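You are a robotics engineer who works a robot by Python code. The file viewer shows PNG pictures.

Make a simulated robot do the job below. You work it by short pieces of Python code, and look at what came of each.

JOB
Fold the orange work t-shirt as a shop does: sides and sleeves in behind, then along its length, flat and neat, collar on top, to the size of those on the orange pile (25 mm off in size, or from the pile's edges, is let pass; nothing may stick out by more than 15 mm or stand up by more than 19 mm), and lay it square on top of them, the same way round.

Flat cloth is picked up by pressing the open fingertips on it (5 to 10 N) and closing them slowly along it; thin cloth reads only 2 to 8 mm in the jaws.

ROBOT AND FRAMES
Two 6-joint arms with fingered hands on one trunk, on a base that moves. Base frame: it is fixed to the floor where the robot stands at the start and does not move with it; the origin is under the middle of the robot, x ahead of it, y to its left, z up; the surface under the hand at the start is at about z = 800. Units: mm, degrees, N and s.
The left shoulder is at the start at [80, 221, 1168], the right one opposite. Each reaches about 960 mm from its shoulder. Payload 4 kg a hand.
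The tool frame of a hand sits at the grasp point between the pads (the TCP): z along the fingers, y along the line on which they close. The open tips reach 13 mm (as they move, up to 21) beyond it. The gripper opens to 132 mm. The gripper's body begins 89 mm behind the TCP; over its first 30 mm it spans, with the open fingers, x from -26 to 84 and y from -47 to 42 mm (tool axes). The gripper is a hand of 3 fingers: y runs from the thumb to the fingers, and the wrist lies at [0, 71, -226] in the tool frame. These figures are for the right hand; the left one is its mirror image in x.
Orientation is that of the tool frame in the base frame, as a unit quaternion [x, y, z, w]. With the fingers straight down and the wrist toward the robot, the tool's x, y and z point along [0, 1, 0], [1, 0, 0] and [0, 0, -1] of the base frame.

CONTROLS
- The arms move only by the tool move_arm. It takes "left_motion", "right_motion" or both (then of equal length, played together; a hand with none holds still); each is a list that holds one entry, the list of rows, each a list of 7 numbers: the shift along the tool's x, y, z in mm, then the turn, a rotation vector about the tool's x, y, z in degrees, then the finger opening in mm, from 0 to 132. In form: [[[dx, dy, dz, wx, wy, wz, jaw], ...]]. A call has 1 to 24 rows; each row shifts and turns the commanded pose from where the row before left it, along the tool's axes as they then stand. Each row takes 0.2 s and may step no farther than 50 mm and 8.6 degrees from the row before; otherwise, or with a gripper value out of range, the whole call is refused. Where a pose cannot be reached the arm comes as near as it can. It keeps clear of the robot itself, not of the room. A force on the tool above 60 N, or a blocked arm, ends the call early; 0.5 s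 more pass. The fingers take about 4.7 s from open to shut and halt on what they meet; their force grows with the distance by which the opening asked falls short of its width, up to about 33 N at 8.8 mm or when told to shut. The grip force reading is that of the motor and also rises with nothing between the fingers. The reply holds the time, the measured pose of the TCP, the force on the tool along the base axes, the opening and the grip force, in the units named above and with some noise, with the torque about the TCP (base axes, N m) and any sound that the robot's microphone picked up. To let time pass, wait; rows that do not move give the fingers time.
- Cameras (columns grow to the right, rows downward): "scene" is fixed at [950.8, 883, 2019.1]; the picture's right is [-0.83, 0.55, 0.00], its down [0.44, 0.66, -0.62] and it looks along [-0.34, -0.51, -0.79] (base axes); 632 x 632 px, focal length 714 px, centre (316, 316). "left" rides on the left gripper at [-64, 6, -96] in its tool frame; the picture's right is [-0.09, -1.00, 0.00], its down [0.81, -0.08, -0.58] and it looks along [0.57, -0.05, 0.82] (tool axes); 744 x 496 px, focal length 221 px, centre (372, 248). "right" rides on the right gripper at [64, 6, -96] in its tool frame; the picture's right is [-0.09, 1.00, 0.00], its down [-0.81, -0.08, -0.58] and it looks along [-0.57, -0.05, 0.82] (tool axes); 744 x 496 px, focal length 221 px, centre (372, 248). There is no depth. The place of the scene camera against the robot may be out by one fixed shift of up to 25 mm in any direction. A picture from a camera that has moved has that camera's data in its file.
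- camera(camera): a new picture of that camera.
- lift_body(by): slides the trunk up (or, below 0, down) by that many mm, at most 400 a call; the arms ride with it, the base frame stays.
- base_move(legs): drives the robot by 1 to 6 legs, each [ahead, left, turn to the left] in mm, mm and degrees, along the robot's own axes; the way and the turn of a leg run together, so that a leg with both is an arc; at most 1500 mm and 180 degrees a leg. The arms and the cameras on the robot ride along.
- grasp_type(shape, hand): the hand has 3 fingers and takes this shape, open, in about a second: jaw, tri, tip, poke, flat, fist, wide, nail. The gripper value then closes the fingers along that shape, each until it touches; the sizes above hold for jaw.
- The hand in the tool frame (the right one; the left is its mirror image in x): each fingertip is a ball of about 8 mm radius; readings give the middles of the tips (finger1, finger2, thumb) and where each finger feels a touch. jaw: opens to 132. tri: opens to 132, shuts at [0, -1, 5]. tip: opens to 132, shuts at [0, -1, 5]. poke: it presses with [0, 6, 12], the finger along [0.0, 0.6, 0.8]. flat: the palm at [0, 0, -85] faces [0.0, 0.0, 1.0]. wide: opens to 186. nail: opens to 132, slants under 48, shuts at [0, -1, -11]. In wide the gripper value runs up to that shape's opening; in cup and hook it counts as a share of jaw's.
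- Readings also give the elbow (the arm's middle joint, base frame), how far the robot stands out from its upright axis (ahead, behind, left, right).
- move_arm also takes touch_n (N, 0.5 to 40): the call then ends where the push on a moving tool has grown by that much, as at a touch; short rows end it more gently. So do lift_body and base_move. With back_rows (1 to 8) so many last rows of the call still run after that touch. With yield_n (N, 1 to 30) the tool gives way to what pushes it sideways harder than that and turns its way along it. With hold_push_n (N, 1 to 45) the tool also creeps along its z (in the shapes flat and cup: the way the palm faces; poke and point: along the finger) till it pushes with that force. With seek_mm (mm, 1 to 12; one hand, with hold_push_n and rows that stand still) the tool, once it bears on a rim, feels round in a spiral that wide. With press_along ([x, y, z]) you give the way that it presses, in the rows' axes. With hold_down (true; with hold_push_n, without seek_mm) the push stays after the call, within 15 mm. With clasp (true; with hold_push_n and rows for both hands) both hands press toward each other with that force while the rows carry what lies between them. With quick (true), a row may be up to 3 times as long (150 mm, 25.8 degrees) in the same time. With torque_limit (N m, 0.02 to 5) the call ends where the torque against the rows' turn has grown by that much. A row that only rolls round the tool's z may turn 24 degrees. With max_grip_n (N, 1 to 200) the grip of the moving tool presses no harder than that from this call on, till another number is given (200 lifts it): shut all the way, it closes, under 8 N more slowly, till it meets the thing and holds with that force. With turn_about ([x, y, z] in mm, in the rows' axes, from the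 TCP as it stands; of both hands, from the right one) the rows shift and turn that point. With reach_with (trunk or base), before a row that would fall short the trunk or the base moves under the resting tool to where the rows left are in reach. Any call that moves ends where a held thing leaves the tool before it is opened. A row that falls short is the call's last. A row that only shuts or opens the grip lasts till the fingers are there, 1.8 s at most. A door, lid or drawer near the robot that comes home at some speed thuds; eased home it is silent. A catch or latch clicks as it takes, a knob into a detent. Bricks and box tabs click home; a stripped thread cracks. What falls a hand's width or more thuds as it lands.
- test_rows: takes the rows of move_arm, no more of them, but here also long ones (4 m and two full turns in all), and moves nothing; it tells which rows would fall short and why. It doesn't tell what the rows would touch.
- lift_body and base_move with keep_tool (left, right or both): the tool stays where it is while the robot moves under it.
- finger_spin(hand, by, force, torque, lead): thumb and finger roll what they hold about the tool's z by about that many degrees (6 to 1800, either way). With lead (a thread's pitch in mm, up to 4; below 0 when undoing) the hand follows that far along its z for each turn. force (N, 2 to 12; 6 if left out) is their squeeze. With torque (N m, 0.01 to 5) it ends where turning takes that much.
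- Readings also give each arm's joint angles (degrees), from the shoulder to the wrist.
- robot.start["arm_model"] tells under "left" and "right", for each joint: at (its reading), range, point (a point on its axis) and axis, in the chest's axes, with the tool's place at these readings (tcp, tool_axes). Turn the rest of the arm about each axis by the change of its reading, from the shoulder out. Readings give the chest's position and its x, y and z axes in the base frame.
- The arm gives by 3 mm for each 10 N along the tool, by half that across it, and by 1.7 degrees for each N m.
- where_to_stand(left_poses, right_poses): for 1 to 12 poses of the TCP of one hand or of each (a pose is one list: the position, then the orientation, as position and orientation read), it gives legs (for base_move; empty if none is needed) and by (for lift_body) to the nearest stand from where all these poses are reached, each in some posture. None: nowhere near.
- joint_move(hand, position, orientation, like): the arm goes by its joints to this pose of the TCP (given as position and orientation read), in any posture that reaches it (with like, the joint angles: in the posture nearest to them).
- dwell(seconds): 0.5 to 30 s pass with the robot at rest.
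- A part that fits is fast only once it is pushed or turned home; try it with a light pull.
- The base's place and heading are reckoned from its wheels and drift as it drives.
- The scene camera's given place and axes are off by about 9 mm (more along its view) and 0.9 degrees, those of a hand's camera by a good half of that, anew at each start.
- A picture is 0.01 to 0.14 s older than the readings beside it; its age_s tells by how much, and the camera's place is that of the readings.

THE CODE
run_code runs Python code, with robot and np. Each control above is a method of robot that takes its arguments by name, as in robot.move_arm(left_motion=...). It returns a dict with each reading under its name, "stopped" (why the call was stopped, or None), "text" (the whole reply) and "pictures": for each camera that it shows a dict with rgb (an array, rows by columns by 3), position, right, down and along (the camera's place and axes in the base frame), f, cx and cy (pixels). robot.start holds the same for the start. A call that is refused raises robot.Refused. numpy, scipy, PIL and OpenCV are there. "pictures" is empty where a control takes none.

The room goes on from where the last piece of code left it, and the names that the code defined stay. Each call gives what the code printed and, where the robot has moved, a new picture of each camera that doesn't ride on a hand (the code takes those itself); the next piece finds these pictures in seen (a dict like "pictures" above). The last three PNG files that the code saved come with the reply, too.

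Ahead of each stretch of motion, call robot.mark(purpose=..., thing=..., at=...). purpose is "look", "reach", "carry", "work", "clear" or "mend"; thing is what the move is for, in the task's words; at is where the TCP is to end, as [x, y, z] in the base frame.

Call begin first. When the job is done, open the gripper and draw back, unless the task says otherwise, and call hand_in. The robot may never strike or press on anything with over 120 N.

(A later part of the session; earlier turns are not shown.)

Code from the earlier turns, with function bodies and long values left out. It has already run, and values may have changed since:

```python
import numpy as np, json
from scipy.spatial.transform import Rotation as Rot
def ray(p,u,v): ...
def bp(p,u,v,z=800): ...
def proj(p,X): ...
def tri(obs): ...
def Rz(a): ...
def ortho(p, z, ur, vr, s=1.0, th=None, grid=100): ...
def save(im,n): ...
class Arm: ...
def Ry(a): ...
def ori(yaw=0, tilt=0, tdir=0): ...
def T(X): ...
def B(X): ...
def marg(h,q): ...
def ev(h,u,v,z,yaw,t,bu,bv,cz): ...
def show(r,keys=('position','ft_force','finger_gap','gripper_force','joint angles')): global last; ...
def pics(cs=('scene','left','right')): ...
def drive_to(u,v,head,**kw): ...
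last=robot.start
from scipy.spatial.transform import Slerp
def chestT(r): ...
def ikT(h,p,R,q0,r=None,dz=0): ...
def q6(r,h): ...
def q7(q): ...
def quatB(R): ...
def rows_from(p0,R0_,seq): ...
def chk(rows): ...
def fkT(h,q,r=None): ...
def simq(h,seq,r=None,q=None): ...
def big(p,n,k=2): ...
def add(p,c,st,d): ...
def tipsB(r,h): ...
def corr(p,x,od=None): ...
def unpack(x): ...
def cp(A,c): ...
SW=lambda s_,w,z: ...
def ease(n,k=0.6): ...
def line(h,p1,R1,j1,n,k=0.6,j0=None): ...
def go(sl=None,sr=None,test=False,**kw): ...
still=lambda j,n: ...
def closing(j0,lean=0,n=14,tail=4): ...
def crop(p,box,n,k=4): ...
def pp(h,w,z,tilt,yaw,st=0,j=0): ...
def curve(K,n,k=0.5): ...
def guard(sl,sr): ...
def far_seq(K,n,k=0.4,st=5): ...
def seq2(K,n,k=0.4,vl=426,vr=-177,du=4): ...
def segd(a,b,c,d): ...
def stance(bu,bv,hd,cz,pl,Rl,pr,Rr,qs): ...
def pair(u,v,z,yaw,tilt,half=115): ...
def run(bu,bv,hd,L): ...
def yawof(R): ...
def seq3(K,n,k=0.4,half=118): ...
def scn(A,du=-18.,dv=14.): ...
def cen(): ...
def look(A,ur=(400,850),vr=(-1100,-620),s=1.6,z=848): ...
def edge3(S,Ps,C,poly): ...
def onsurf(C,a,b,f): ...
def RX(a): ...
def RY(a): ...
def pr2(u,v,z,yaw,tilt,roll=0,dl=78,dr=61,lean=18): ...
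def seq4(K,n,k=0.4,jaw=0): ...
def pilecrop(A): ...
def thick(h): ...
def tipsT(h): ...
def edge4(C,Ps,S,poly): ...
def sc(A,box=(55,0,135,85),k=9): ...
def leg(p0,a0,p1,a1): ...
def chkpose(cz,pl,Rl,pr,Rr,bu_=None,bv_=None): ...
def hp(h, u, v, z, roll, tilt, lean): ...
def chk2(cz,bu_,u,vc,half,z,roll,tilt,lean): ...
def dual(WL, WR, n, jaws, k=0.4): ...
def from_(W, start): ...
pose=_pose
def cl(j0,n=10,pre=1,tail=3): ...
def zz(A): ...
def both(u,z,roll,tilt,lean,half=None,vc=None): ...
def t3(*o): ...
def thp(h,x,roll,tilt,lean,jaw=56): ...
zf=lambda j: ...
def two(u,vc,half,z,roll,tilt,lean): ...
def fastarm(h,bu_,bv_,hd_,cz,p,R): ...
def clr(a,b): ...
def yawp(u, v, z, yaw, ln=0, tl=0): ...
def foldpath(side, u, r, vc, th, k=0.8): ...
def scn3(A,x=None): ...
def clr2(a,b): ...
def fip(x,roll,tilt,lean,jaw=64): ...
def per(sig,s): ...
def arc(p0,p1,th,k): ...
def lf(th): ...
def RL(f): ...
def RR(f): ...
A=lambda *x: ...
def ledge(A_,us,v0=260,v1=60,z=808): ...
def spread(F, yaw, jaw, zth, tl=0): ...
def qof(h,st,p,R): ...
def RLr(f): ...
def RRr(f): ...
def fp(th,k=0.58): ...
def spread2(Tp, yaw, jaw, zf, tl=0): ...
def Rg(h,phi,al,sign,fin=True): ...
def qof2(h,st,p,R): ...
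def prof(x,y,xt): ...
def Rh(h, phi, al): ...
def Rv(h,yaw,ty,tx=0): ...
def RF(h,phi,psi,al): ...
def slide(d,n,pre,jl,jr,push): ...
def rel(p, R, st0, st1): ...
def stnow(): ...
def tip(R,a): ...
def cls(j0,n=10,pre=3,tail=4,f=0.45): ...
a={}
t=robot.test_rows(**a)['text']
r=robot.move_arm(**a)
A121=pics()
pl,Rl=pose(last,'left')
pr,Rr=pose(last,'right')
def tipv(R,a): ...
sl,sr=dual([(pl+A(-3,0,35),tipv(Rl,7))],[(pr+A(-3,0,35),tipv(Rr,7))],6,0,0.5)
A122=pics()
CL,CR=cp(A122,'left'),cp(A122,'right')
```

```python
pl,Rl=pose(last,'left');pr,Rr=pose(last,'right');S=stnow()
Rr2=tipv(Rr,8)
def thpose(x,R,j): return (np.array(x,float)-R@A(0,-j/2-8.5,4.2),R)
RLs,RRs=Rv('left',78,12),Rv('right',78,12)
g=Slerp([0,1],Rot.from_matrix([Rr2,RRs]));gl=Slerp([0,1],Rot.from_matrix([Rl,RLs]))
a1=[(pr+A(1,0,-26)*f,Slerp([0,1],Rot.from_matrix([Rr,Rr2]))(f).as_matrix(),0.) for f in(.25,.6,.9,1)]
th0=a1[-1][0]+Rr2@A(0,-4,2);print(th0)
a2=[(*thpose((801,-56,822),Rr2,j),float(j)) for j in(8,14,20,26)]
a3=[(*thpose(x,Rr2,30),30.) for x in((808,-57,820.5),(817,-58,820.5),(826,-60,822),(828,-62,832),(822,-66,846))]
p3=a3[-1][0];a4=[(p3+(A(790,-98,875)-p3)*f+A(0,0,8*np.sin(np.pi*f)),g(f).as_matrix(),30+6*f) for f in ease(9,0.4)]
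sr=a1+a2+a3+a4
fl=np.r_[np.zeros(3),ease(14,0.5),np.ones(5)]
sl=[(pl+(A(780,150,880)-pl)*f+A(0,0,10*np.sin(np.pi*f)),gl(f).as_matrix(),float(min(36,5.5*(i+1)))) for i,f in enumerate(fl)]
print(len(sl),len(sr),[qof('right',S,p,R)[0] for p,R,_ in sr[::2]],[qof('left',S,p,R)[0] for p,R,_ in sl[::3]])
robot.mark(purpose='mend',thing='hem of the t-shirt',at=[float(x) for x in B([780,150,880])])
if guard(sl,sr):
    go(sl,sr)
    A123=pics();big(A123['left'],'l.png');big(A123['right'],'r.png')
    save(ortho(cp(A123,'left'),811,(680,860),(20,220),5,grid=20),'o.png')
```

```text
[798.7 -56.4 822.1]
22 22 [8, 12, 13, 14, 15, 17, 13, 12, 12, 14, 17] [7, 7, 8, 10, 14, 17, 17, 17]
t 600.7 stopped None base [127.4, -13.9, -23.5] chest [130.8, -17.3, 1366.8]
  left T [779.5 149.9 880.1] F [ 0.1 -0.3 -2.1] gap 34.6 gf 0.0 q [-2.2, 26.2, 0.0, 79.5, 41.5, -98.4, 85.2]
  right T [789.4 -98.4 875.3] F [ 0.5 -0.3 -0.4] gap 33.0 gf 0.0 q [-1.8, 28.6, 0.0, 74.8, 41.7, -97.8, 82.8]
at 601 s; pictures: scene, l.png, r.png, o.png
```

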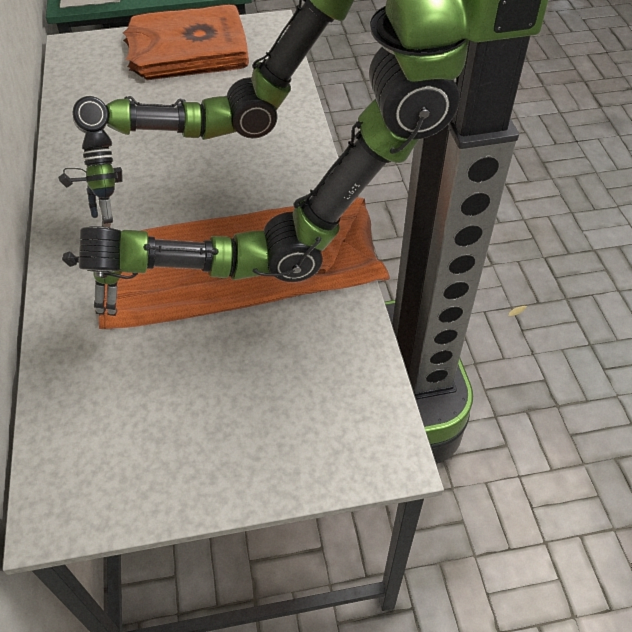

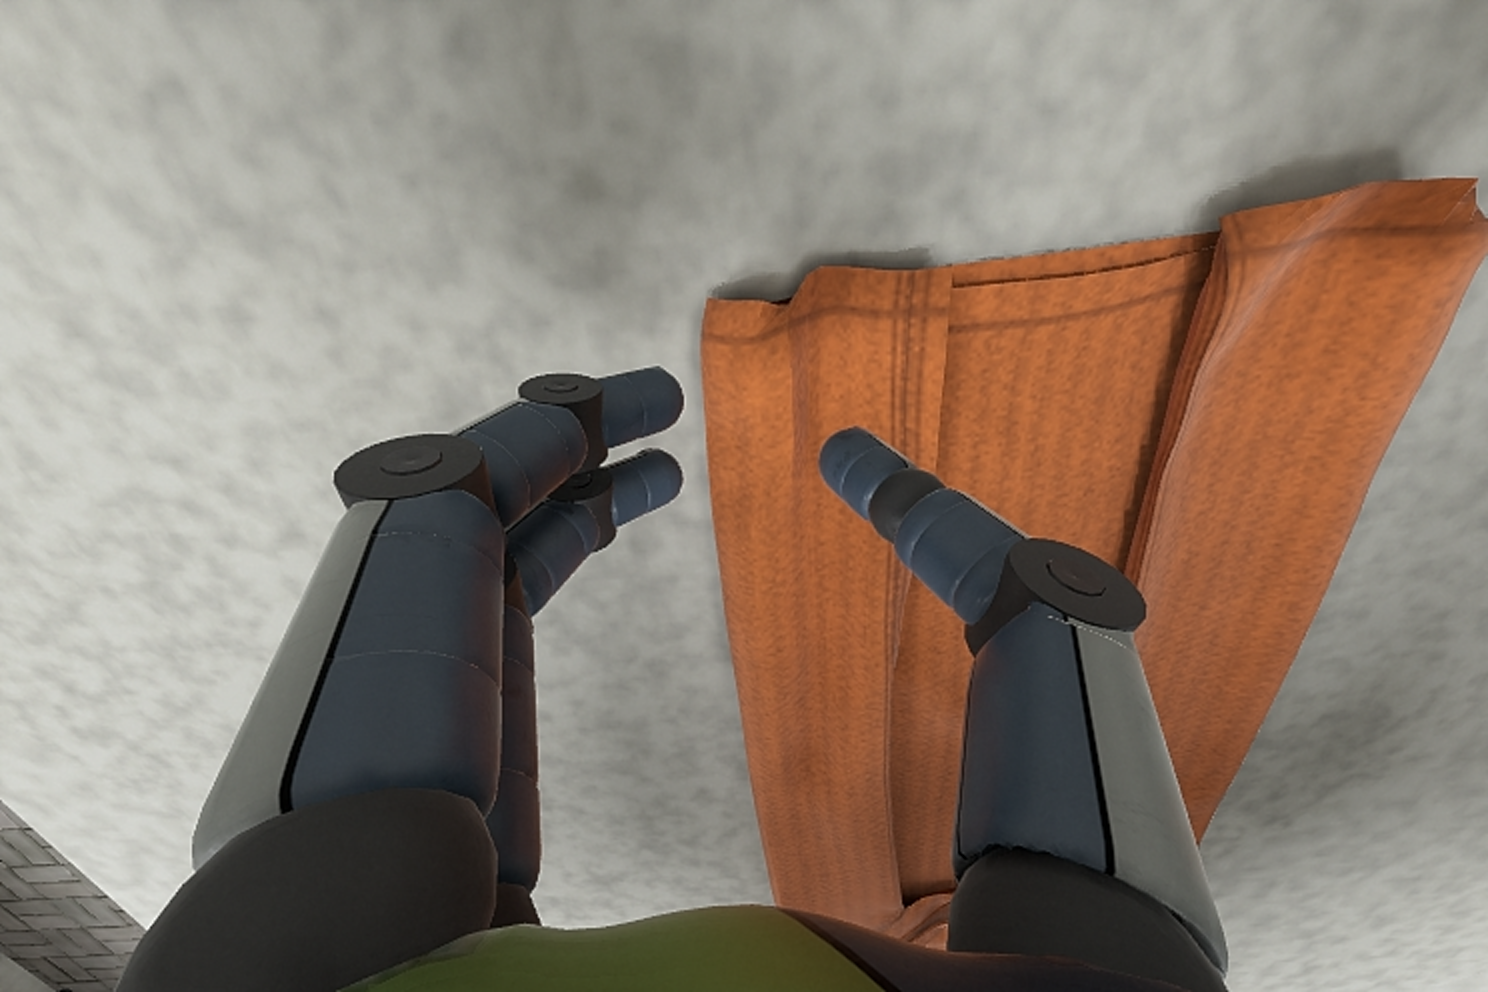

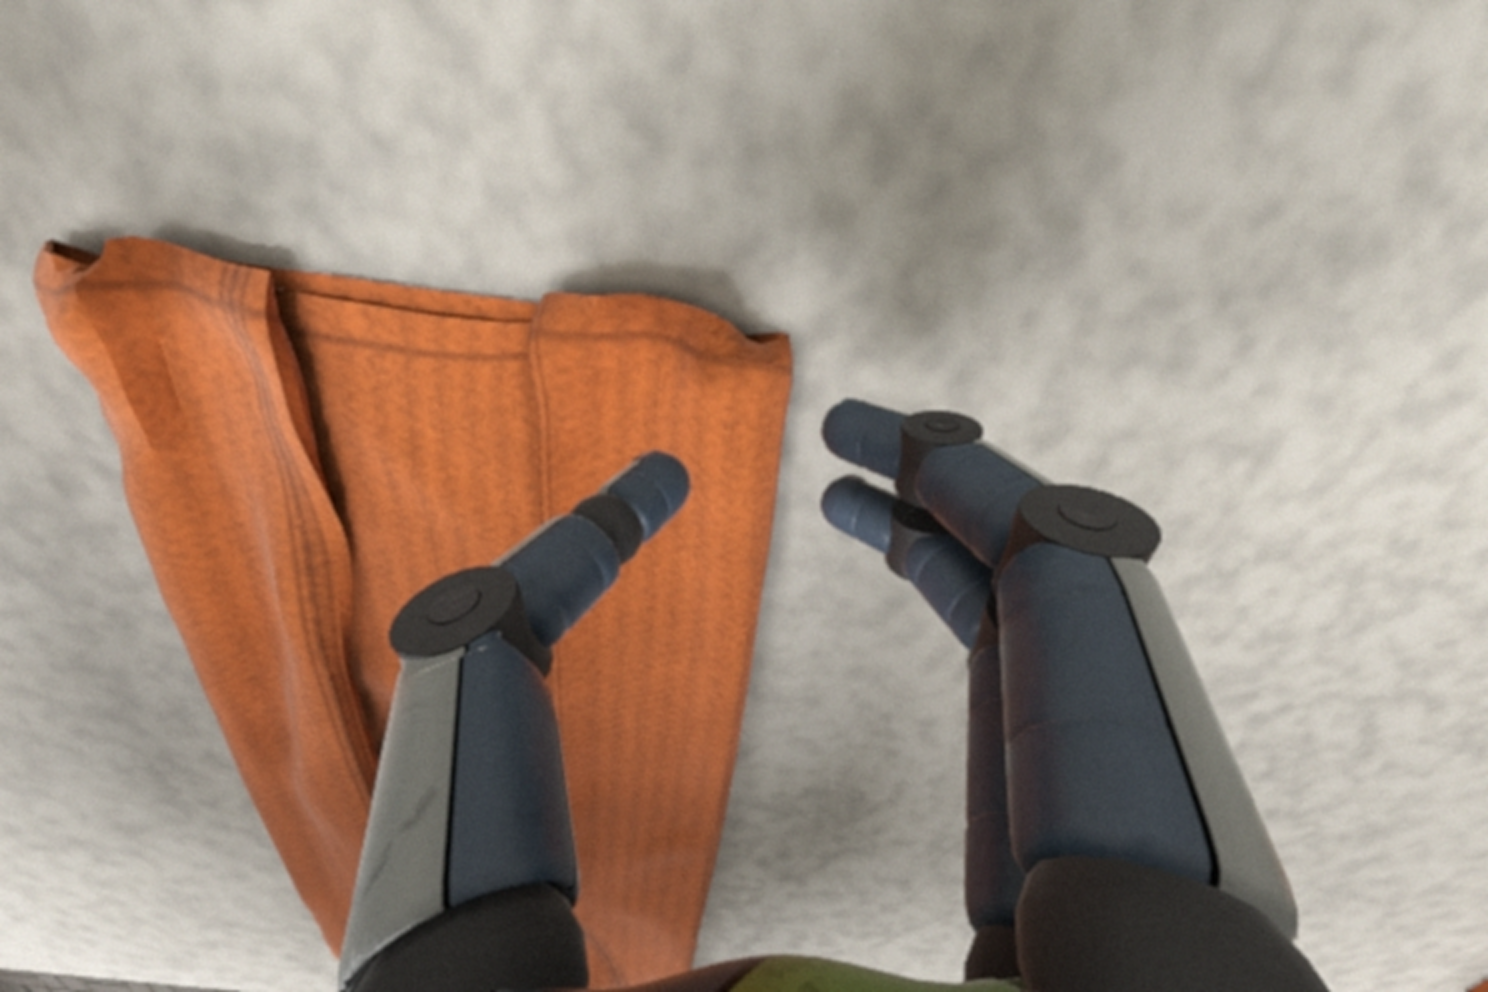

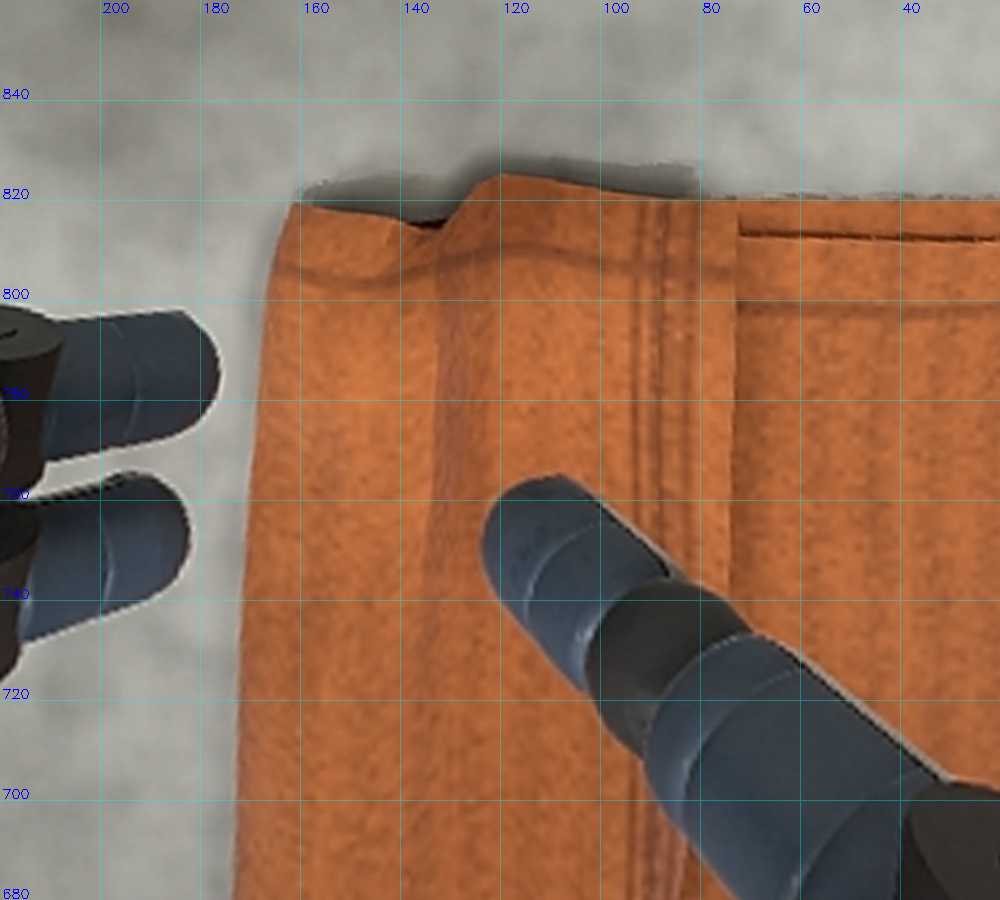

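```python
save(ortho(cp(A123,'right'),809,(680,860),(-160,40),5,grid=20),'o.png')
S=stnow()
for yaw,ty in((85,0),(85,5),(80,5),(85,9)):
    print(yaw,ty,qof('left',S,A(793,166,812),Rv('left',yaw,ty,-5)),qof('right',S,A(793,-108,812),Rv('right',yaw,ty,-5)))
```

```text
85 0 (25, [0.0, 38.0, 47.0, 45.0, -90.0, 83.0]) (24, [1.0, 39.0, 45.0, 45.0, -91.0, 82.0])
85 5 (26, [1.0, 34.0, 55.0, 45.0, -89.0, 82.0]) (25, [1.0, 34.0, 53.0, 45.0, -90.0, 81.0])
80 5 (23, [1.0, 35.0, 52.0, 45.0, -92.0, 77.0]) (23, [1.0, 36.0, 50.0, 45.0, -92.0, 76.0])
85 9 (27, [1.0, 30.0, 60.0, 46.0, -88.0, 80.0]) (27, [1.0, 31.0, 59.0, 46.0, -88.0, 79.0])
at 601 s; pictures: o.png
```

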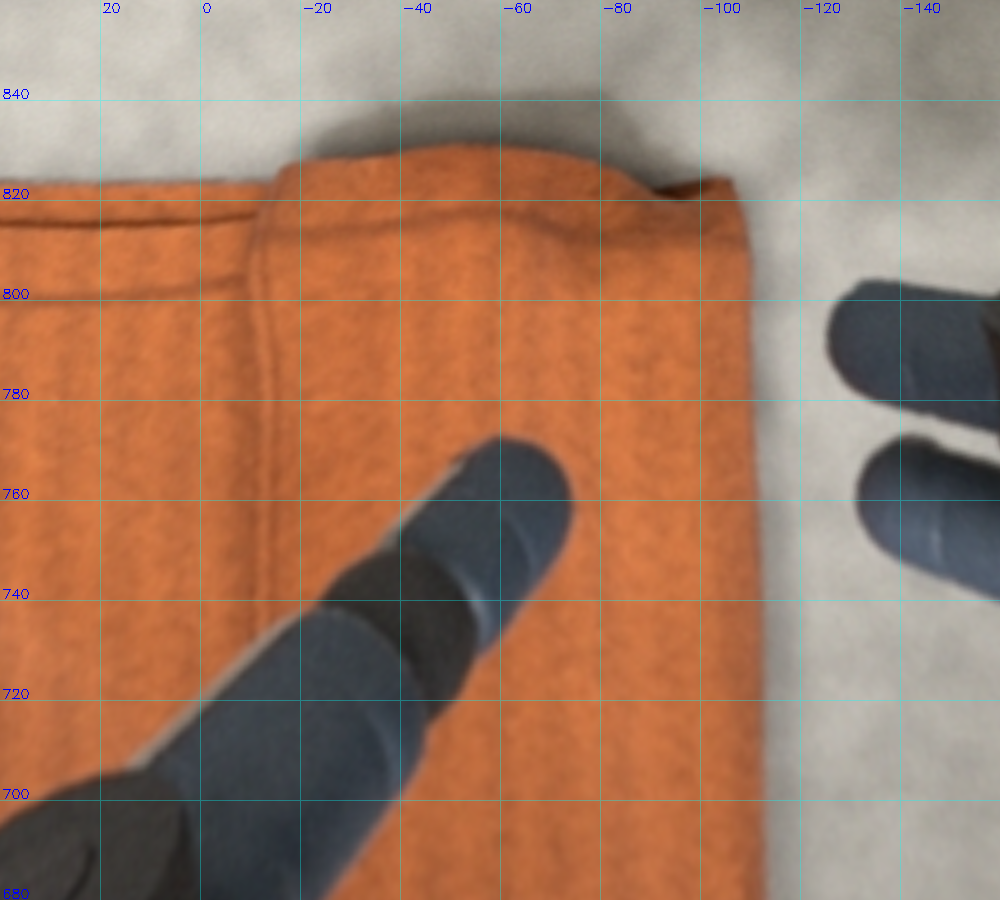

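```python
tg={}
for h,Tp in(('left',A(790,137,821)),('right',A(794,-80.5,821))):
    R=Rv(h,85,1,-5);tg[h]=thpose(Tp,R,38);print(h,tg[h][0].round(1),[(tg[h][0]+R@A(x,27.5,5)).round() for x in(12,-12)])
sl,sr=dual([(tg['left'][0]+A(0,-1,20),tg['left'][1]),tg['left']],[(tg['right'][0]+A(0,1,20),tg['right'][1]),tg['right']],8,38,0.6)
robot.mark(purpose='reach',thing='hem corners of the t-shirt',at=[float(x) for x in B(tg['left'][0])])
if guard(sl,sr):
    go(sl,sr)
    robot.mark(purpose='work',thing='hem corners of the t-shirt',at=[float(x) for x in B([792,158,814])])
    r=robot.move_arm(left_motion=cls(38,10,4,4,0.22),right_motion=cls(38,10,4,4,0.22),hold_push_n=6);show(r)
print([k for k in r if 'reach' in k])
print(thick('left'),thick('right'));print(tipsT('left'),tipsT('right'))
A124=pics();big(A124['left'],'l.png');big(A124['right'],'r.png')
```

```text
left [792.4 164.7 822.8] [array([783., 193., 815.]), array([807., 190., 816.])]
right [ 796.4 -108.2  822.8] [array([ 811., -134.,  816.]), array([ 787., -136.,  815.])]
t 602.8 stopped None base [127.4, -13.9, -23.5] chest [131.3, -17.5, 1366.8]
  left T [792.5 164.5 822.6] F [ 0.1  0.5 -0.5] gap 36.3 gf 0.0 q [0.8, 34.9, 0.0, 55.2, 45.1, -92.8, 85.7]
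  right T [ 796.4 -108.   822.6] F [-0.2  0.1  0.4] gap 35.5 gf 0.0 q [0.5, 37.1, 0.0, 51.3, 45.2, -92.5, 83.5]
t 609.1 stopped None base [127.4, -13.9, -23.5] chest [129.5, -16.3, 1366.9]
  left T [791.9 155.5 810.8] F [-0.7  2.7  6.2] gap 9.1 gf 33.5 q [-0.1, 35.4, 0.0, 52.1, 45.1, -90.4, 84.4]
  right T [796.1 -98.3 814.6] F [0.6 0.4 5.7] gap 6.6 gf 33.1 q [-0.4, 37.6, 0.0, 48.9, 45.3, -90.5, 82.6]
[]
[(np.float64(-12.6), 0.9), (np.float64(12.3), 0.7)] [(np.float64(10.9), -0.2), (np.float64(-12.3), 1.3)]
[array([804.9, 159.3, 808.4]), array([780.1, 161.6, 808.4]), array([791.5, 149.8, 811.9])] [array([ 807.5, -102.7,  811.1]), array([ 784.4, -104.9,  810.5]), array([795.9, -92.8, 814.8])]
at 609 s; pictures: scene, l.png, r.png
```

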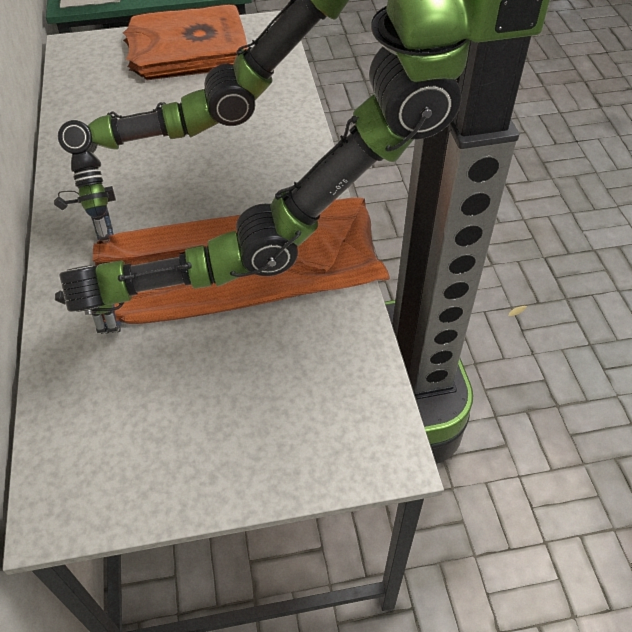

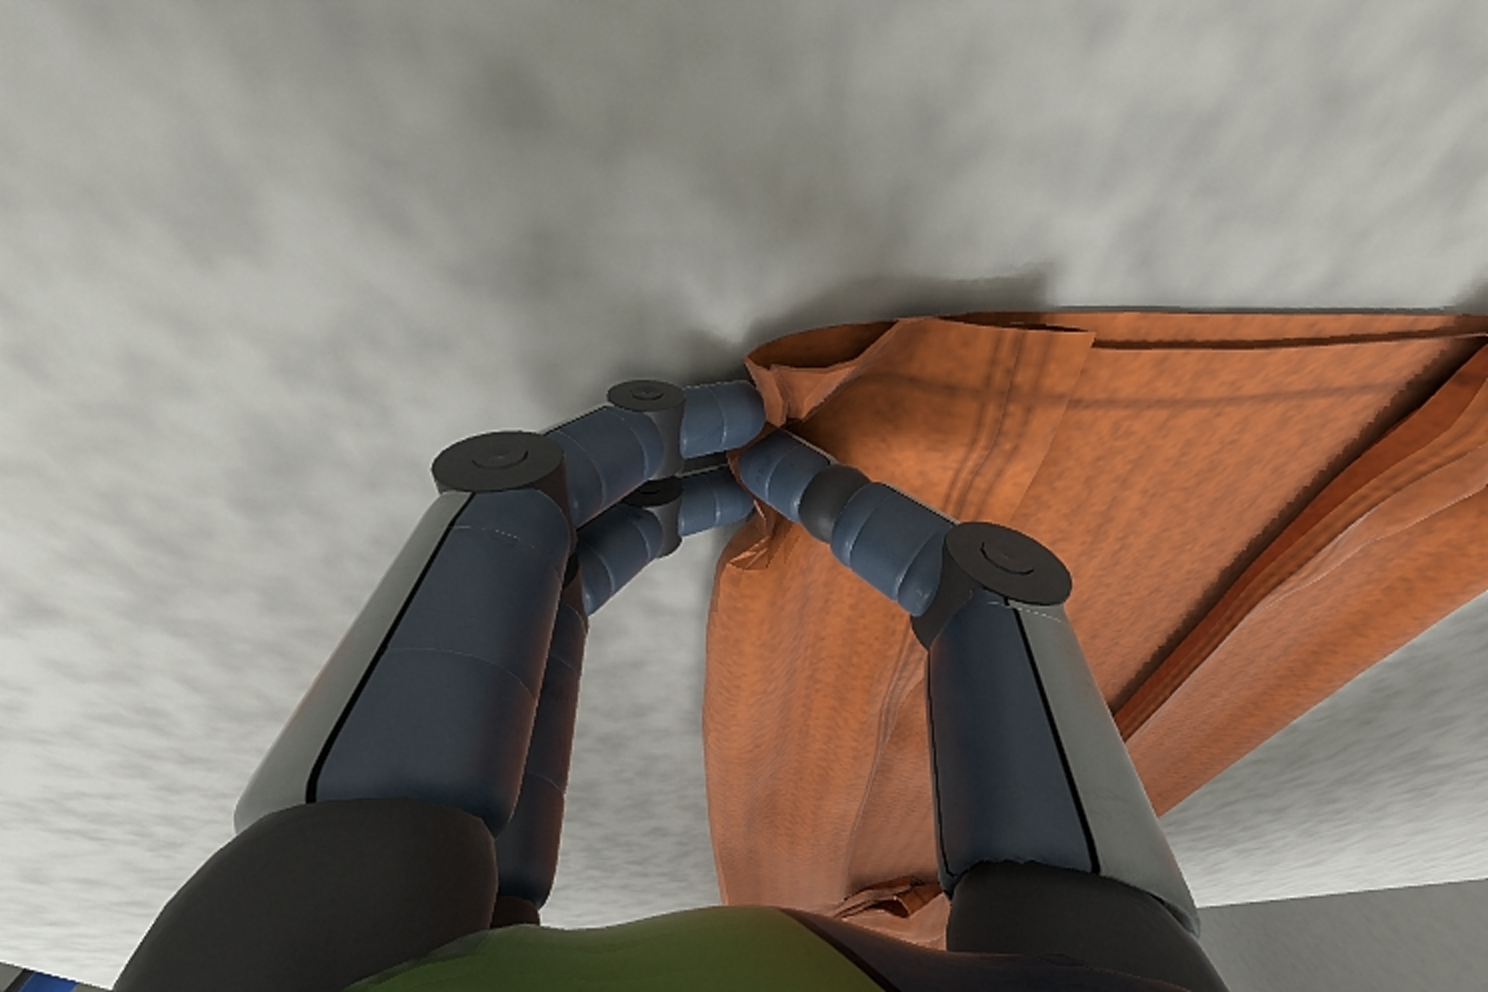

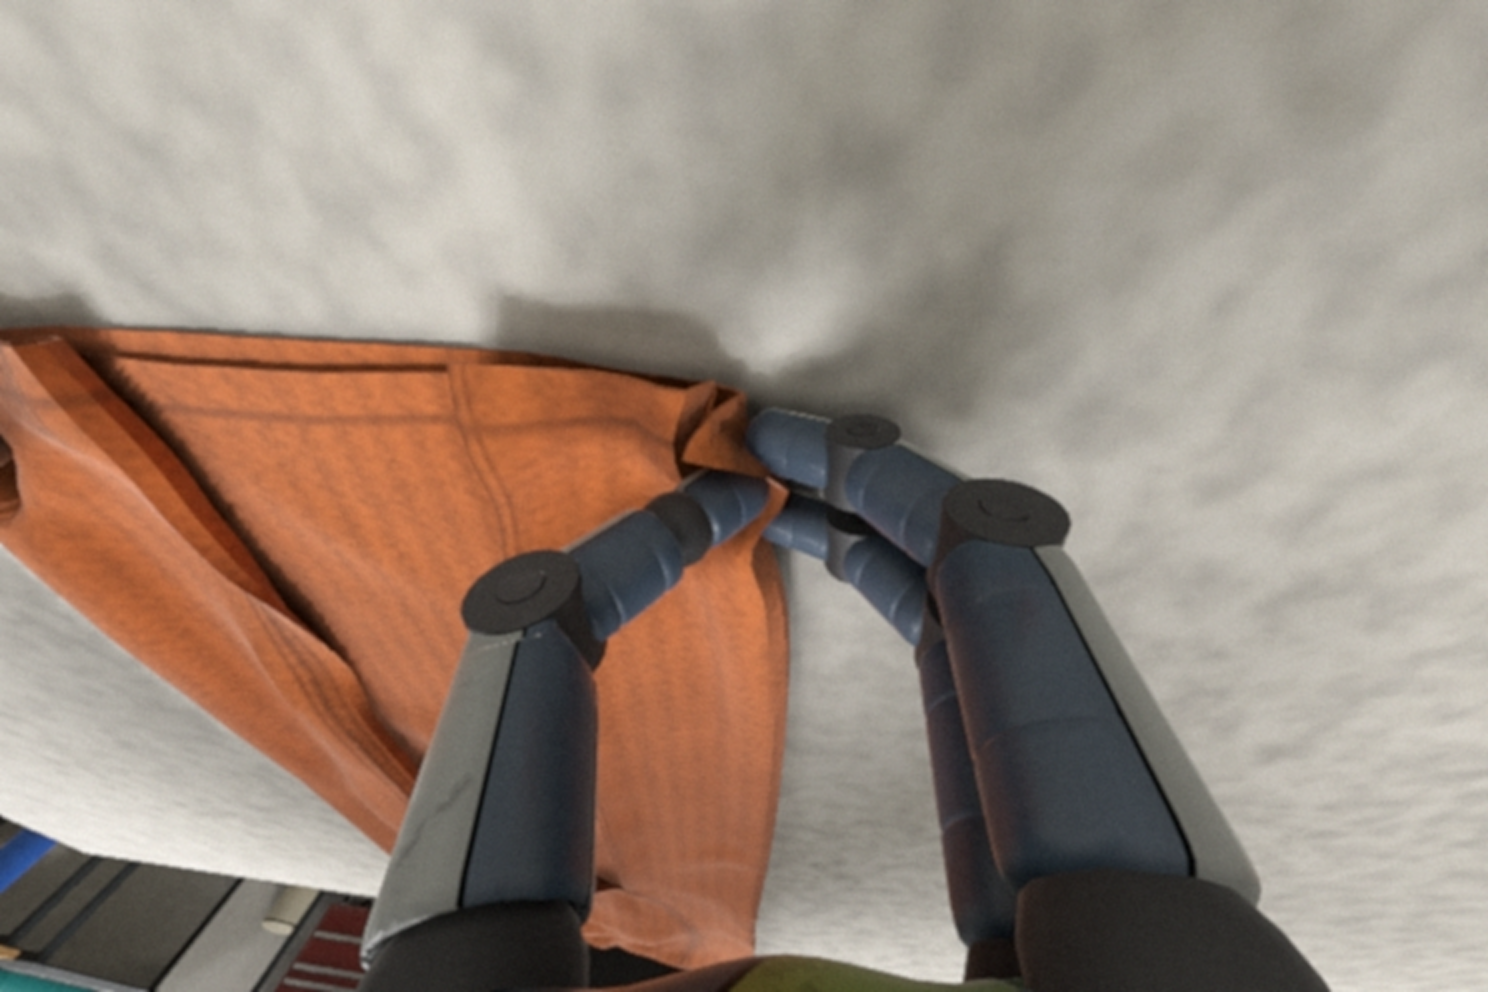

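```python
S=stnow();S2=(S[0]-335,S[1],S[2],S[3])
def hemp(u,z,vc,half,phi,psi,al): return (A(u-1.5,vc+half,z),RF('left',phi,psi,al)),(A(u+1.5,vc-half,z),RF('right',phi,psi,al))
print(np.degrees(Rot.from_matrix(pose(last,'left')[1].T@RF('left',85,180,85)).magnitude()))
P1=[(790,845,28.5,127,83,168,80),(772,905,28,127.5,80,145,68),(735,968,28,128,77,118,52),(680,1020,27,128.5,75,92,36)]
P3=[(345,1020,27,128.5,75,92,36),(290,985,26,129,73,65,18),(240,930,25,129,71,38,-5),(208,872,24,129.5,70,15,-25),(198,835,24,130,70,3,-35)]
for st,P in((S,P1),(S2,P3)):
    for q in P:
        a,b=hemp(*q);print(q,qof('left',st,*a),qof('right',st,*b)[0],round(np.hypot(q[0]-494,q[1]-812)))
```

```text
1.0780207943197064
(790, 845, 28.5, 127, 83, 168, 80) (23, [1.0, 28.0, 67.0, 50.0, -92.0, 80.0]) 23 298
(772, 905, 28, 127.5, 80, 145, 68) (21, [6.0, 17.0, 87.0, 62.0, -94.0, 65.0]) 20 293
(735, 968, 28, 128, 77, 118, 52) (14, [12.0, 10.0, 97.0, 76.0, -101.0, 41.0]) 12 287
(680, 1020, 27, 128.5, 75, 92, 36) (1, [17.0, 7.0, 102.0, 82.0, -114.0, 19.0]) -4 279
(345, 1020, 27, 128.5, 75, 92, 36) (1, [17.0, 7.0, 102.0, 82.0, -114.0, 19.0]) -4 256
(290, 985, 26, 129, 73, 65, 18) (-43, [15.0, 1.0, 102.0, 70.0, -115.0, -18.0]) -52 267
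(240, 930, 25, 129, 71, 38, -5) (-48, [14.0, -3.0, 103.0, 46.0, -115.0, -53.0]) -56 280
(208, 872, 24, 129.5, 70, 15, -25) (2, [11.0, -8.0, 112.0, 24.0, -113.0, -70.0]) 0 292
(198, 835, 24, 130, 70, 3, -35) (14, [7.0, -14.0, 115.0, 15.0, -101.0, -73.0]) 13 297
at 609 s; pictures: none, as the robot has not moved
```

```python
S2=(S[0]-400,S[1],S[2],S[3])
for st,P in((S,[(735,968,118),(715,995,95),(700,1005,80)]),(S2,[(300,1005,80),(290,985,60),(240,930,38),(208,872,15),(198,835,3)])):
    for u,z,psi in P:
        for phi in(60,72):
            o=[]
            for al in range(-40,81,15):
                a,b=hemp(u,z,26,129,phi,psi,al);o.append((al,qof('right',st,*b)[0]))
            print(u,z,psi,phi,o)
```

```text
735 968 118 60 [(-40, -293), (-25, -245), (-10, -177), (5, -116), (20, -103), (35, -50), (50, 1), (65, 13), (80, 27)]
735 968 118 72 [(-40, -285), (-25, -245), (-10, -180), (5, -136), (20, -77), (35, -20), (50, 7), (65, 20), (80, 34)]
715 995 95 60 [(-40, -232), (-25, -181), (-10, -132), (5, -145), (20, -83), (35, -21), (50, 10), (65, 27), (80, 29)]
715 995 95 72 [(-40, -233), (-25, -188), (-10, -140), (5, -133), (20, -69), (35, -5), (50, 14), (65, 32), (80, 32)]
700 1005 80 60 [(-40, -175), (-25, -137), (-10, -110), (5, -125), (20, -60), (35, 1), (50, 18), (65, 32), (80, 32)]
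700 1005 80 72 [(-40, -174), (-25, -141), (-10, -111), (5, -121), (20, -56), (35, 2), (50, 18), (65, 38), (80, 36)]
300 1005 80 60 [(-40, -175), (-25, -137), (-10, -110), (5, -125), (20, -60), (35, 1), (50, 18), (65, 32), (80, 32)]
300 1005 80 72 [(-40, -174), (-25, -141), (-10, -111), (5, -121), (20, -56), (35, 2), (50, 18), (65, 38), (80, 36)]
290 985 60 60 [(-40, -95), (-25, -85), (-10, -130), (5, -71), (20, -10), (35, 13), (50, 31), (65, 44), (80, 48)]
290 985 60 72 [(-40, -86), (-25, -73), (-10, -76), (5, -80), (20, -20), (35, 9), (50, 25), (65, 43), (80, 53)]
240 930 38 60 [(-40, -116), (-25, -95), (-10, -46), (5, 1), (20, 14), (35, 27), (50, 39), (65, 49), (80, 36)]
240 930 38 72 [(-40, -97), (-25, -99), (-10, -59), (5, -14), (20, 7), (35, 17), (50, 27), (65, 36), (80, 37)]
208 872 15 60 [(-40, -23), (-25, 5), (-10, 15), (5, 24), (20, 31), (35, 35), (50, 35), (65, 28), (80, -13)]
208 872 15 72 [(-40, -25), (-25, 2), (-10, 9), (5, 16), (20, 21), (35, 23), (50, 23), (65, 4), (80, -25)]
198 835 3 60 [(-40, 12), (-25, 23), (-10, 31), (5, 36), (20, 38), (35, 35), (50, 8), (65, -31), (80, -68)]
198 835 3 72 [(-40, 11), (-25, 18), (-10, 23), (5, 26), (20, 27), (35, 25), (50, -9), (65, -45), (80, -80)]
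at 609 s; pictures: none, as the robot has not moved
```

```python
P1=[(790,845,28.5,127,83,168,83),(772,905,28,127.5,80,145,76),(738,965,28,128,76,118,66),(695,1012,27,128.5,72,90,53)]
W=[hemp(*q) for q in P1]
sl,sr=dual([w[0] for w in W],[w[1] for w in W],17,0,0.5)
robot.mark(purpose='work',thing='hem half of the t-shirt',at=[float(x) for x in B([196,154,828])])
if guard(sl,sr): go(sl,sr)
print(thick('left'),thick('right'))
A125=pics();big(A125['left'],'l.png');big(A125['right'],'r.png');crop(A125['scene'],(40,100,420,350),'s.png',3.5)
```

```text
t 613.6 stopped None base [127.4, -13.9, -23.5] chest [129.0, -16.6, 1366.8]
  left T [ 694.5  155.1 1008.3] F [-1.6  0.1 -5.4] gap 8.6 gf 33.0 q [14.0, -2.3, 0.0, 111.8, 73.2, -95.1, 14.6]
  right T [ 696.2 -101.  1008.6] F [ 0.1 -0.6  0.4] gap 6.4 gf 33.1 q [14.4, -0.5, 0.0, 110.3, 73.3, -97.3, 14.4]
[(np.float64(-12.6), 0.1), (np.float64(12.3), 0.3)] [(np.float64(12.2), 0.5), (np.float64(-12.3), 1.3)]
at 614 s; pictures: scene, l.png, r.png, s.png
```

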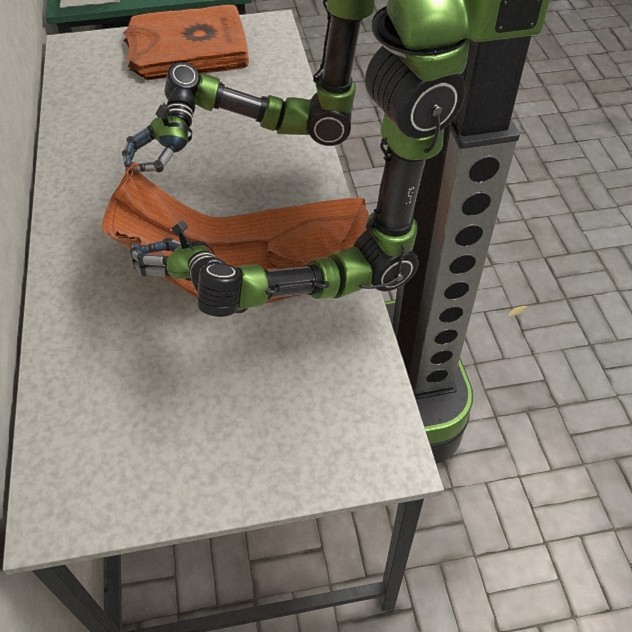

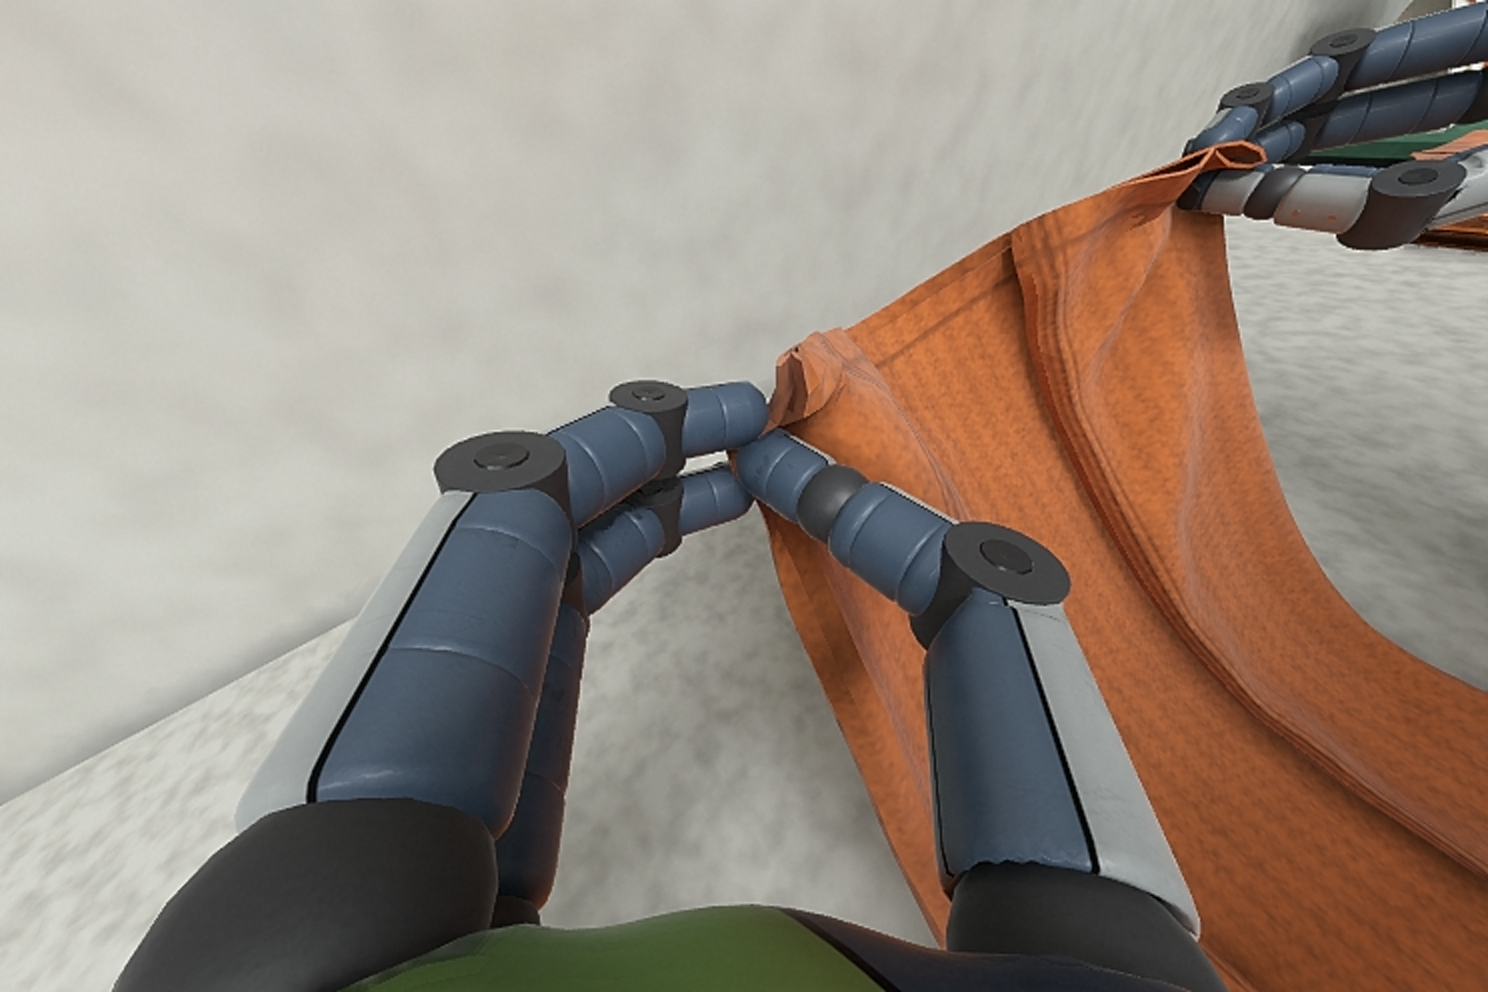

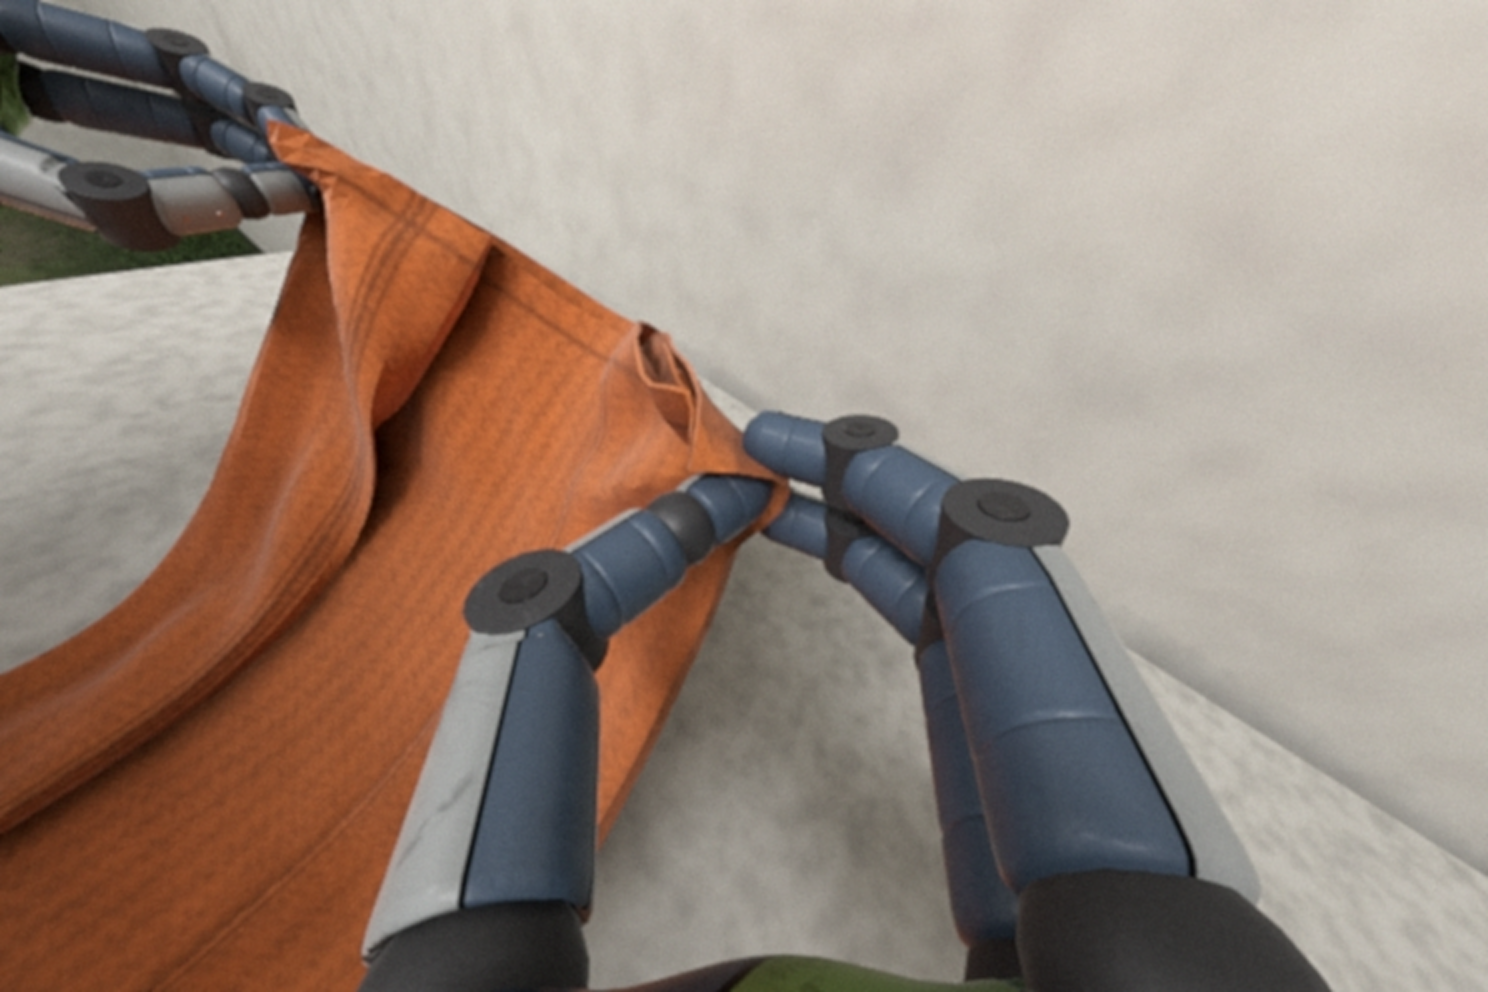

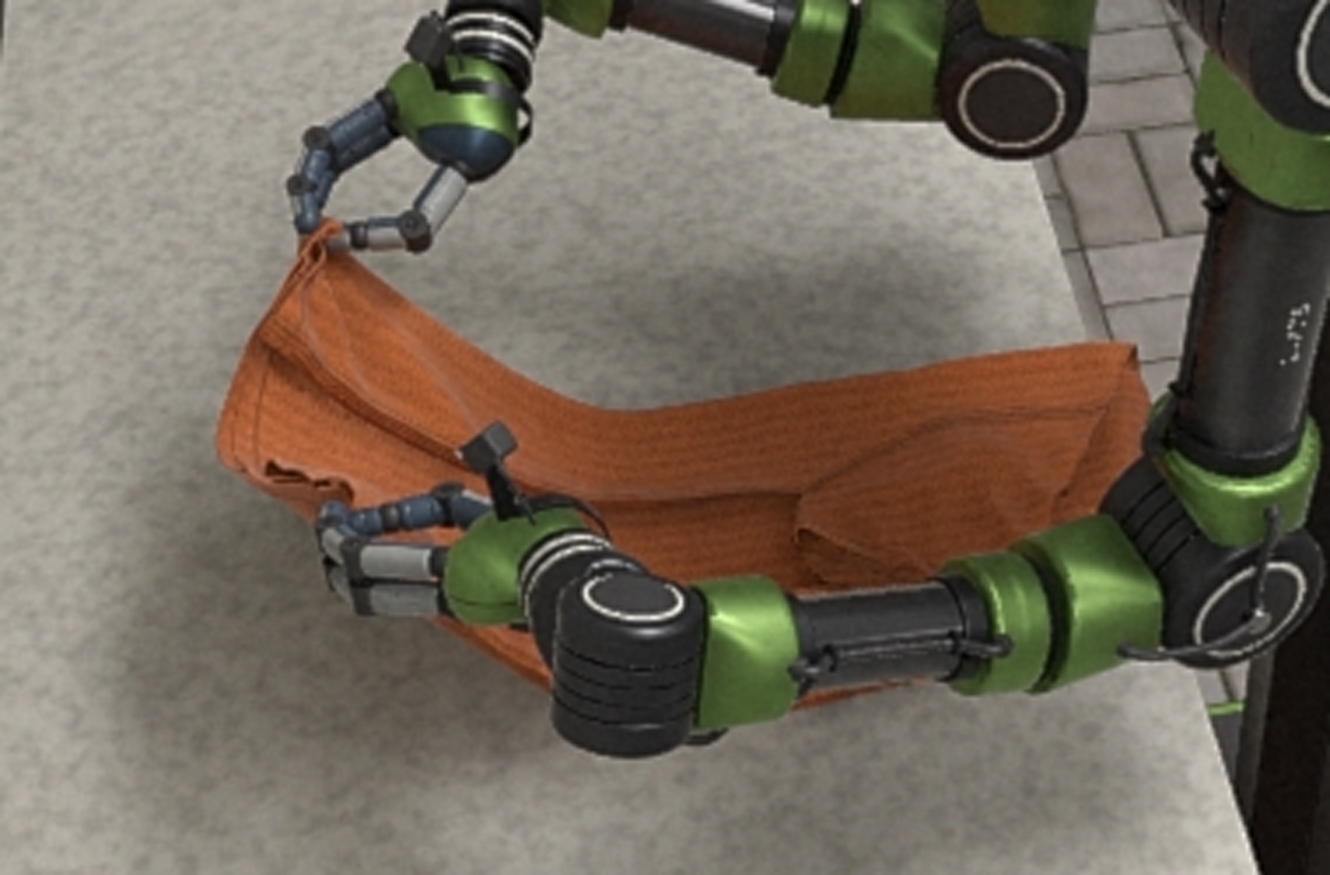

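```python
r=robot.base_move(legs=[[-375,-3,0]]);show(r);print(stnow())
print(thick('left'),thick('right'))
A126=pics();big(A126['left'],'l.png');big(A126['right'],'r.png');crop(A126['scene'],(160,120,460,350),'s.png',4)
```

```text
t 616.8 stopped None base [-225.8, 138.7, -24.3] chest [-223.0, 136.7, 1366.8]
  left T [ 311.6  154.5 1007.9] F [-1.   0.1 -5.3] gap 8.6 gf 32.6 q [14.0, -2.3, 0.0, 111.7, 73.2, -95.1, 14.6]
  right T [ 311.4 -101.5 1008.3] F [-0.1 -0.5  0.9] gap 6.4 gf 33.1 q [14.4, -0.5, 0.0, 110.2, 73.3, -97.3, 14.4]
(-262.04440343102334, 39.44693436097545, -1.3000000000000007, 1366.8)
[(np.float64(-12.6), 0.1), (np.float64(12.3), 0.3)] [(np.float64(12.2), 0.5), (np.float64(-12.3), 1.3)]
at 617 s; pictures: scene, l.png, r.png, s.png
```

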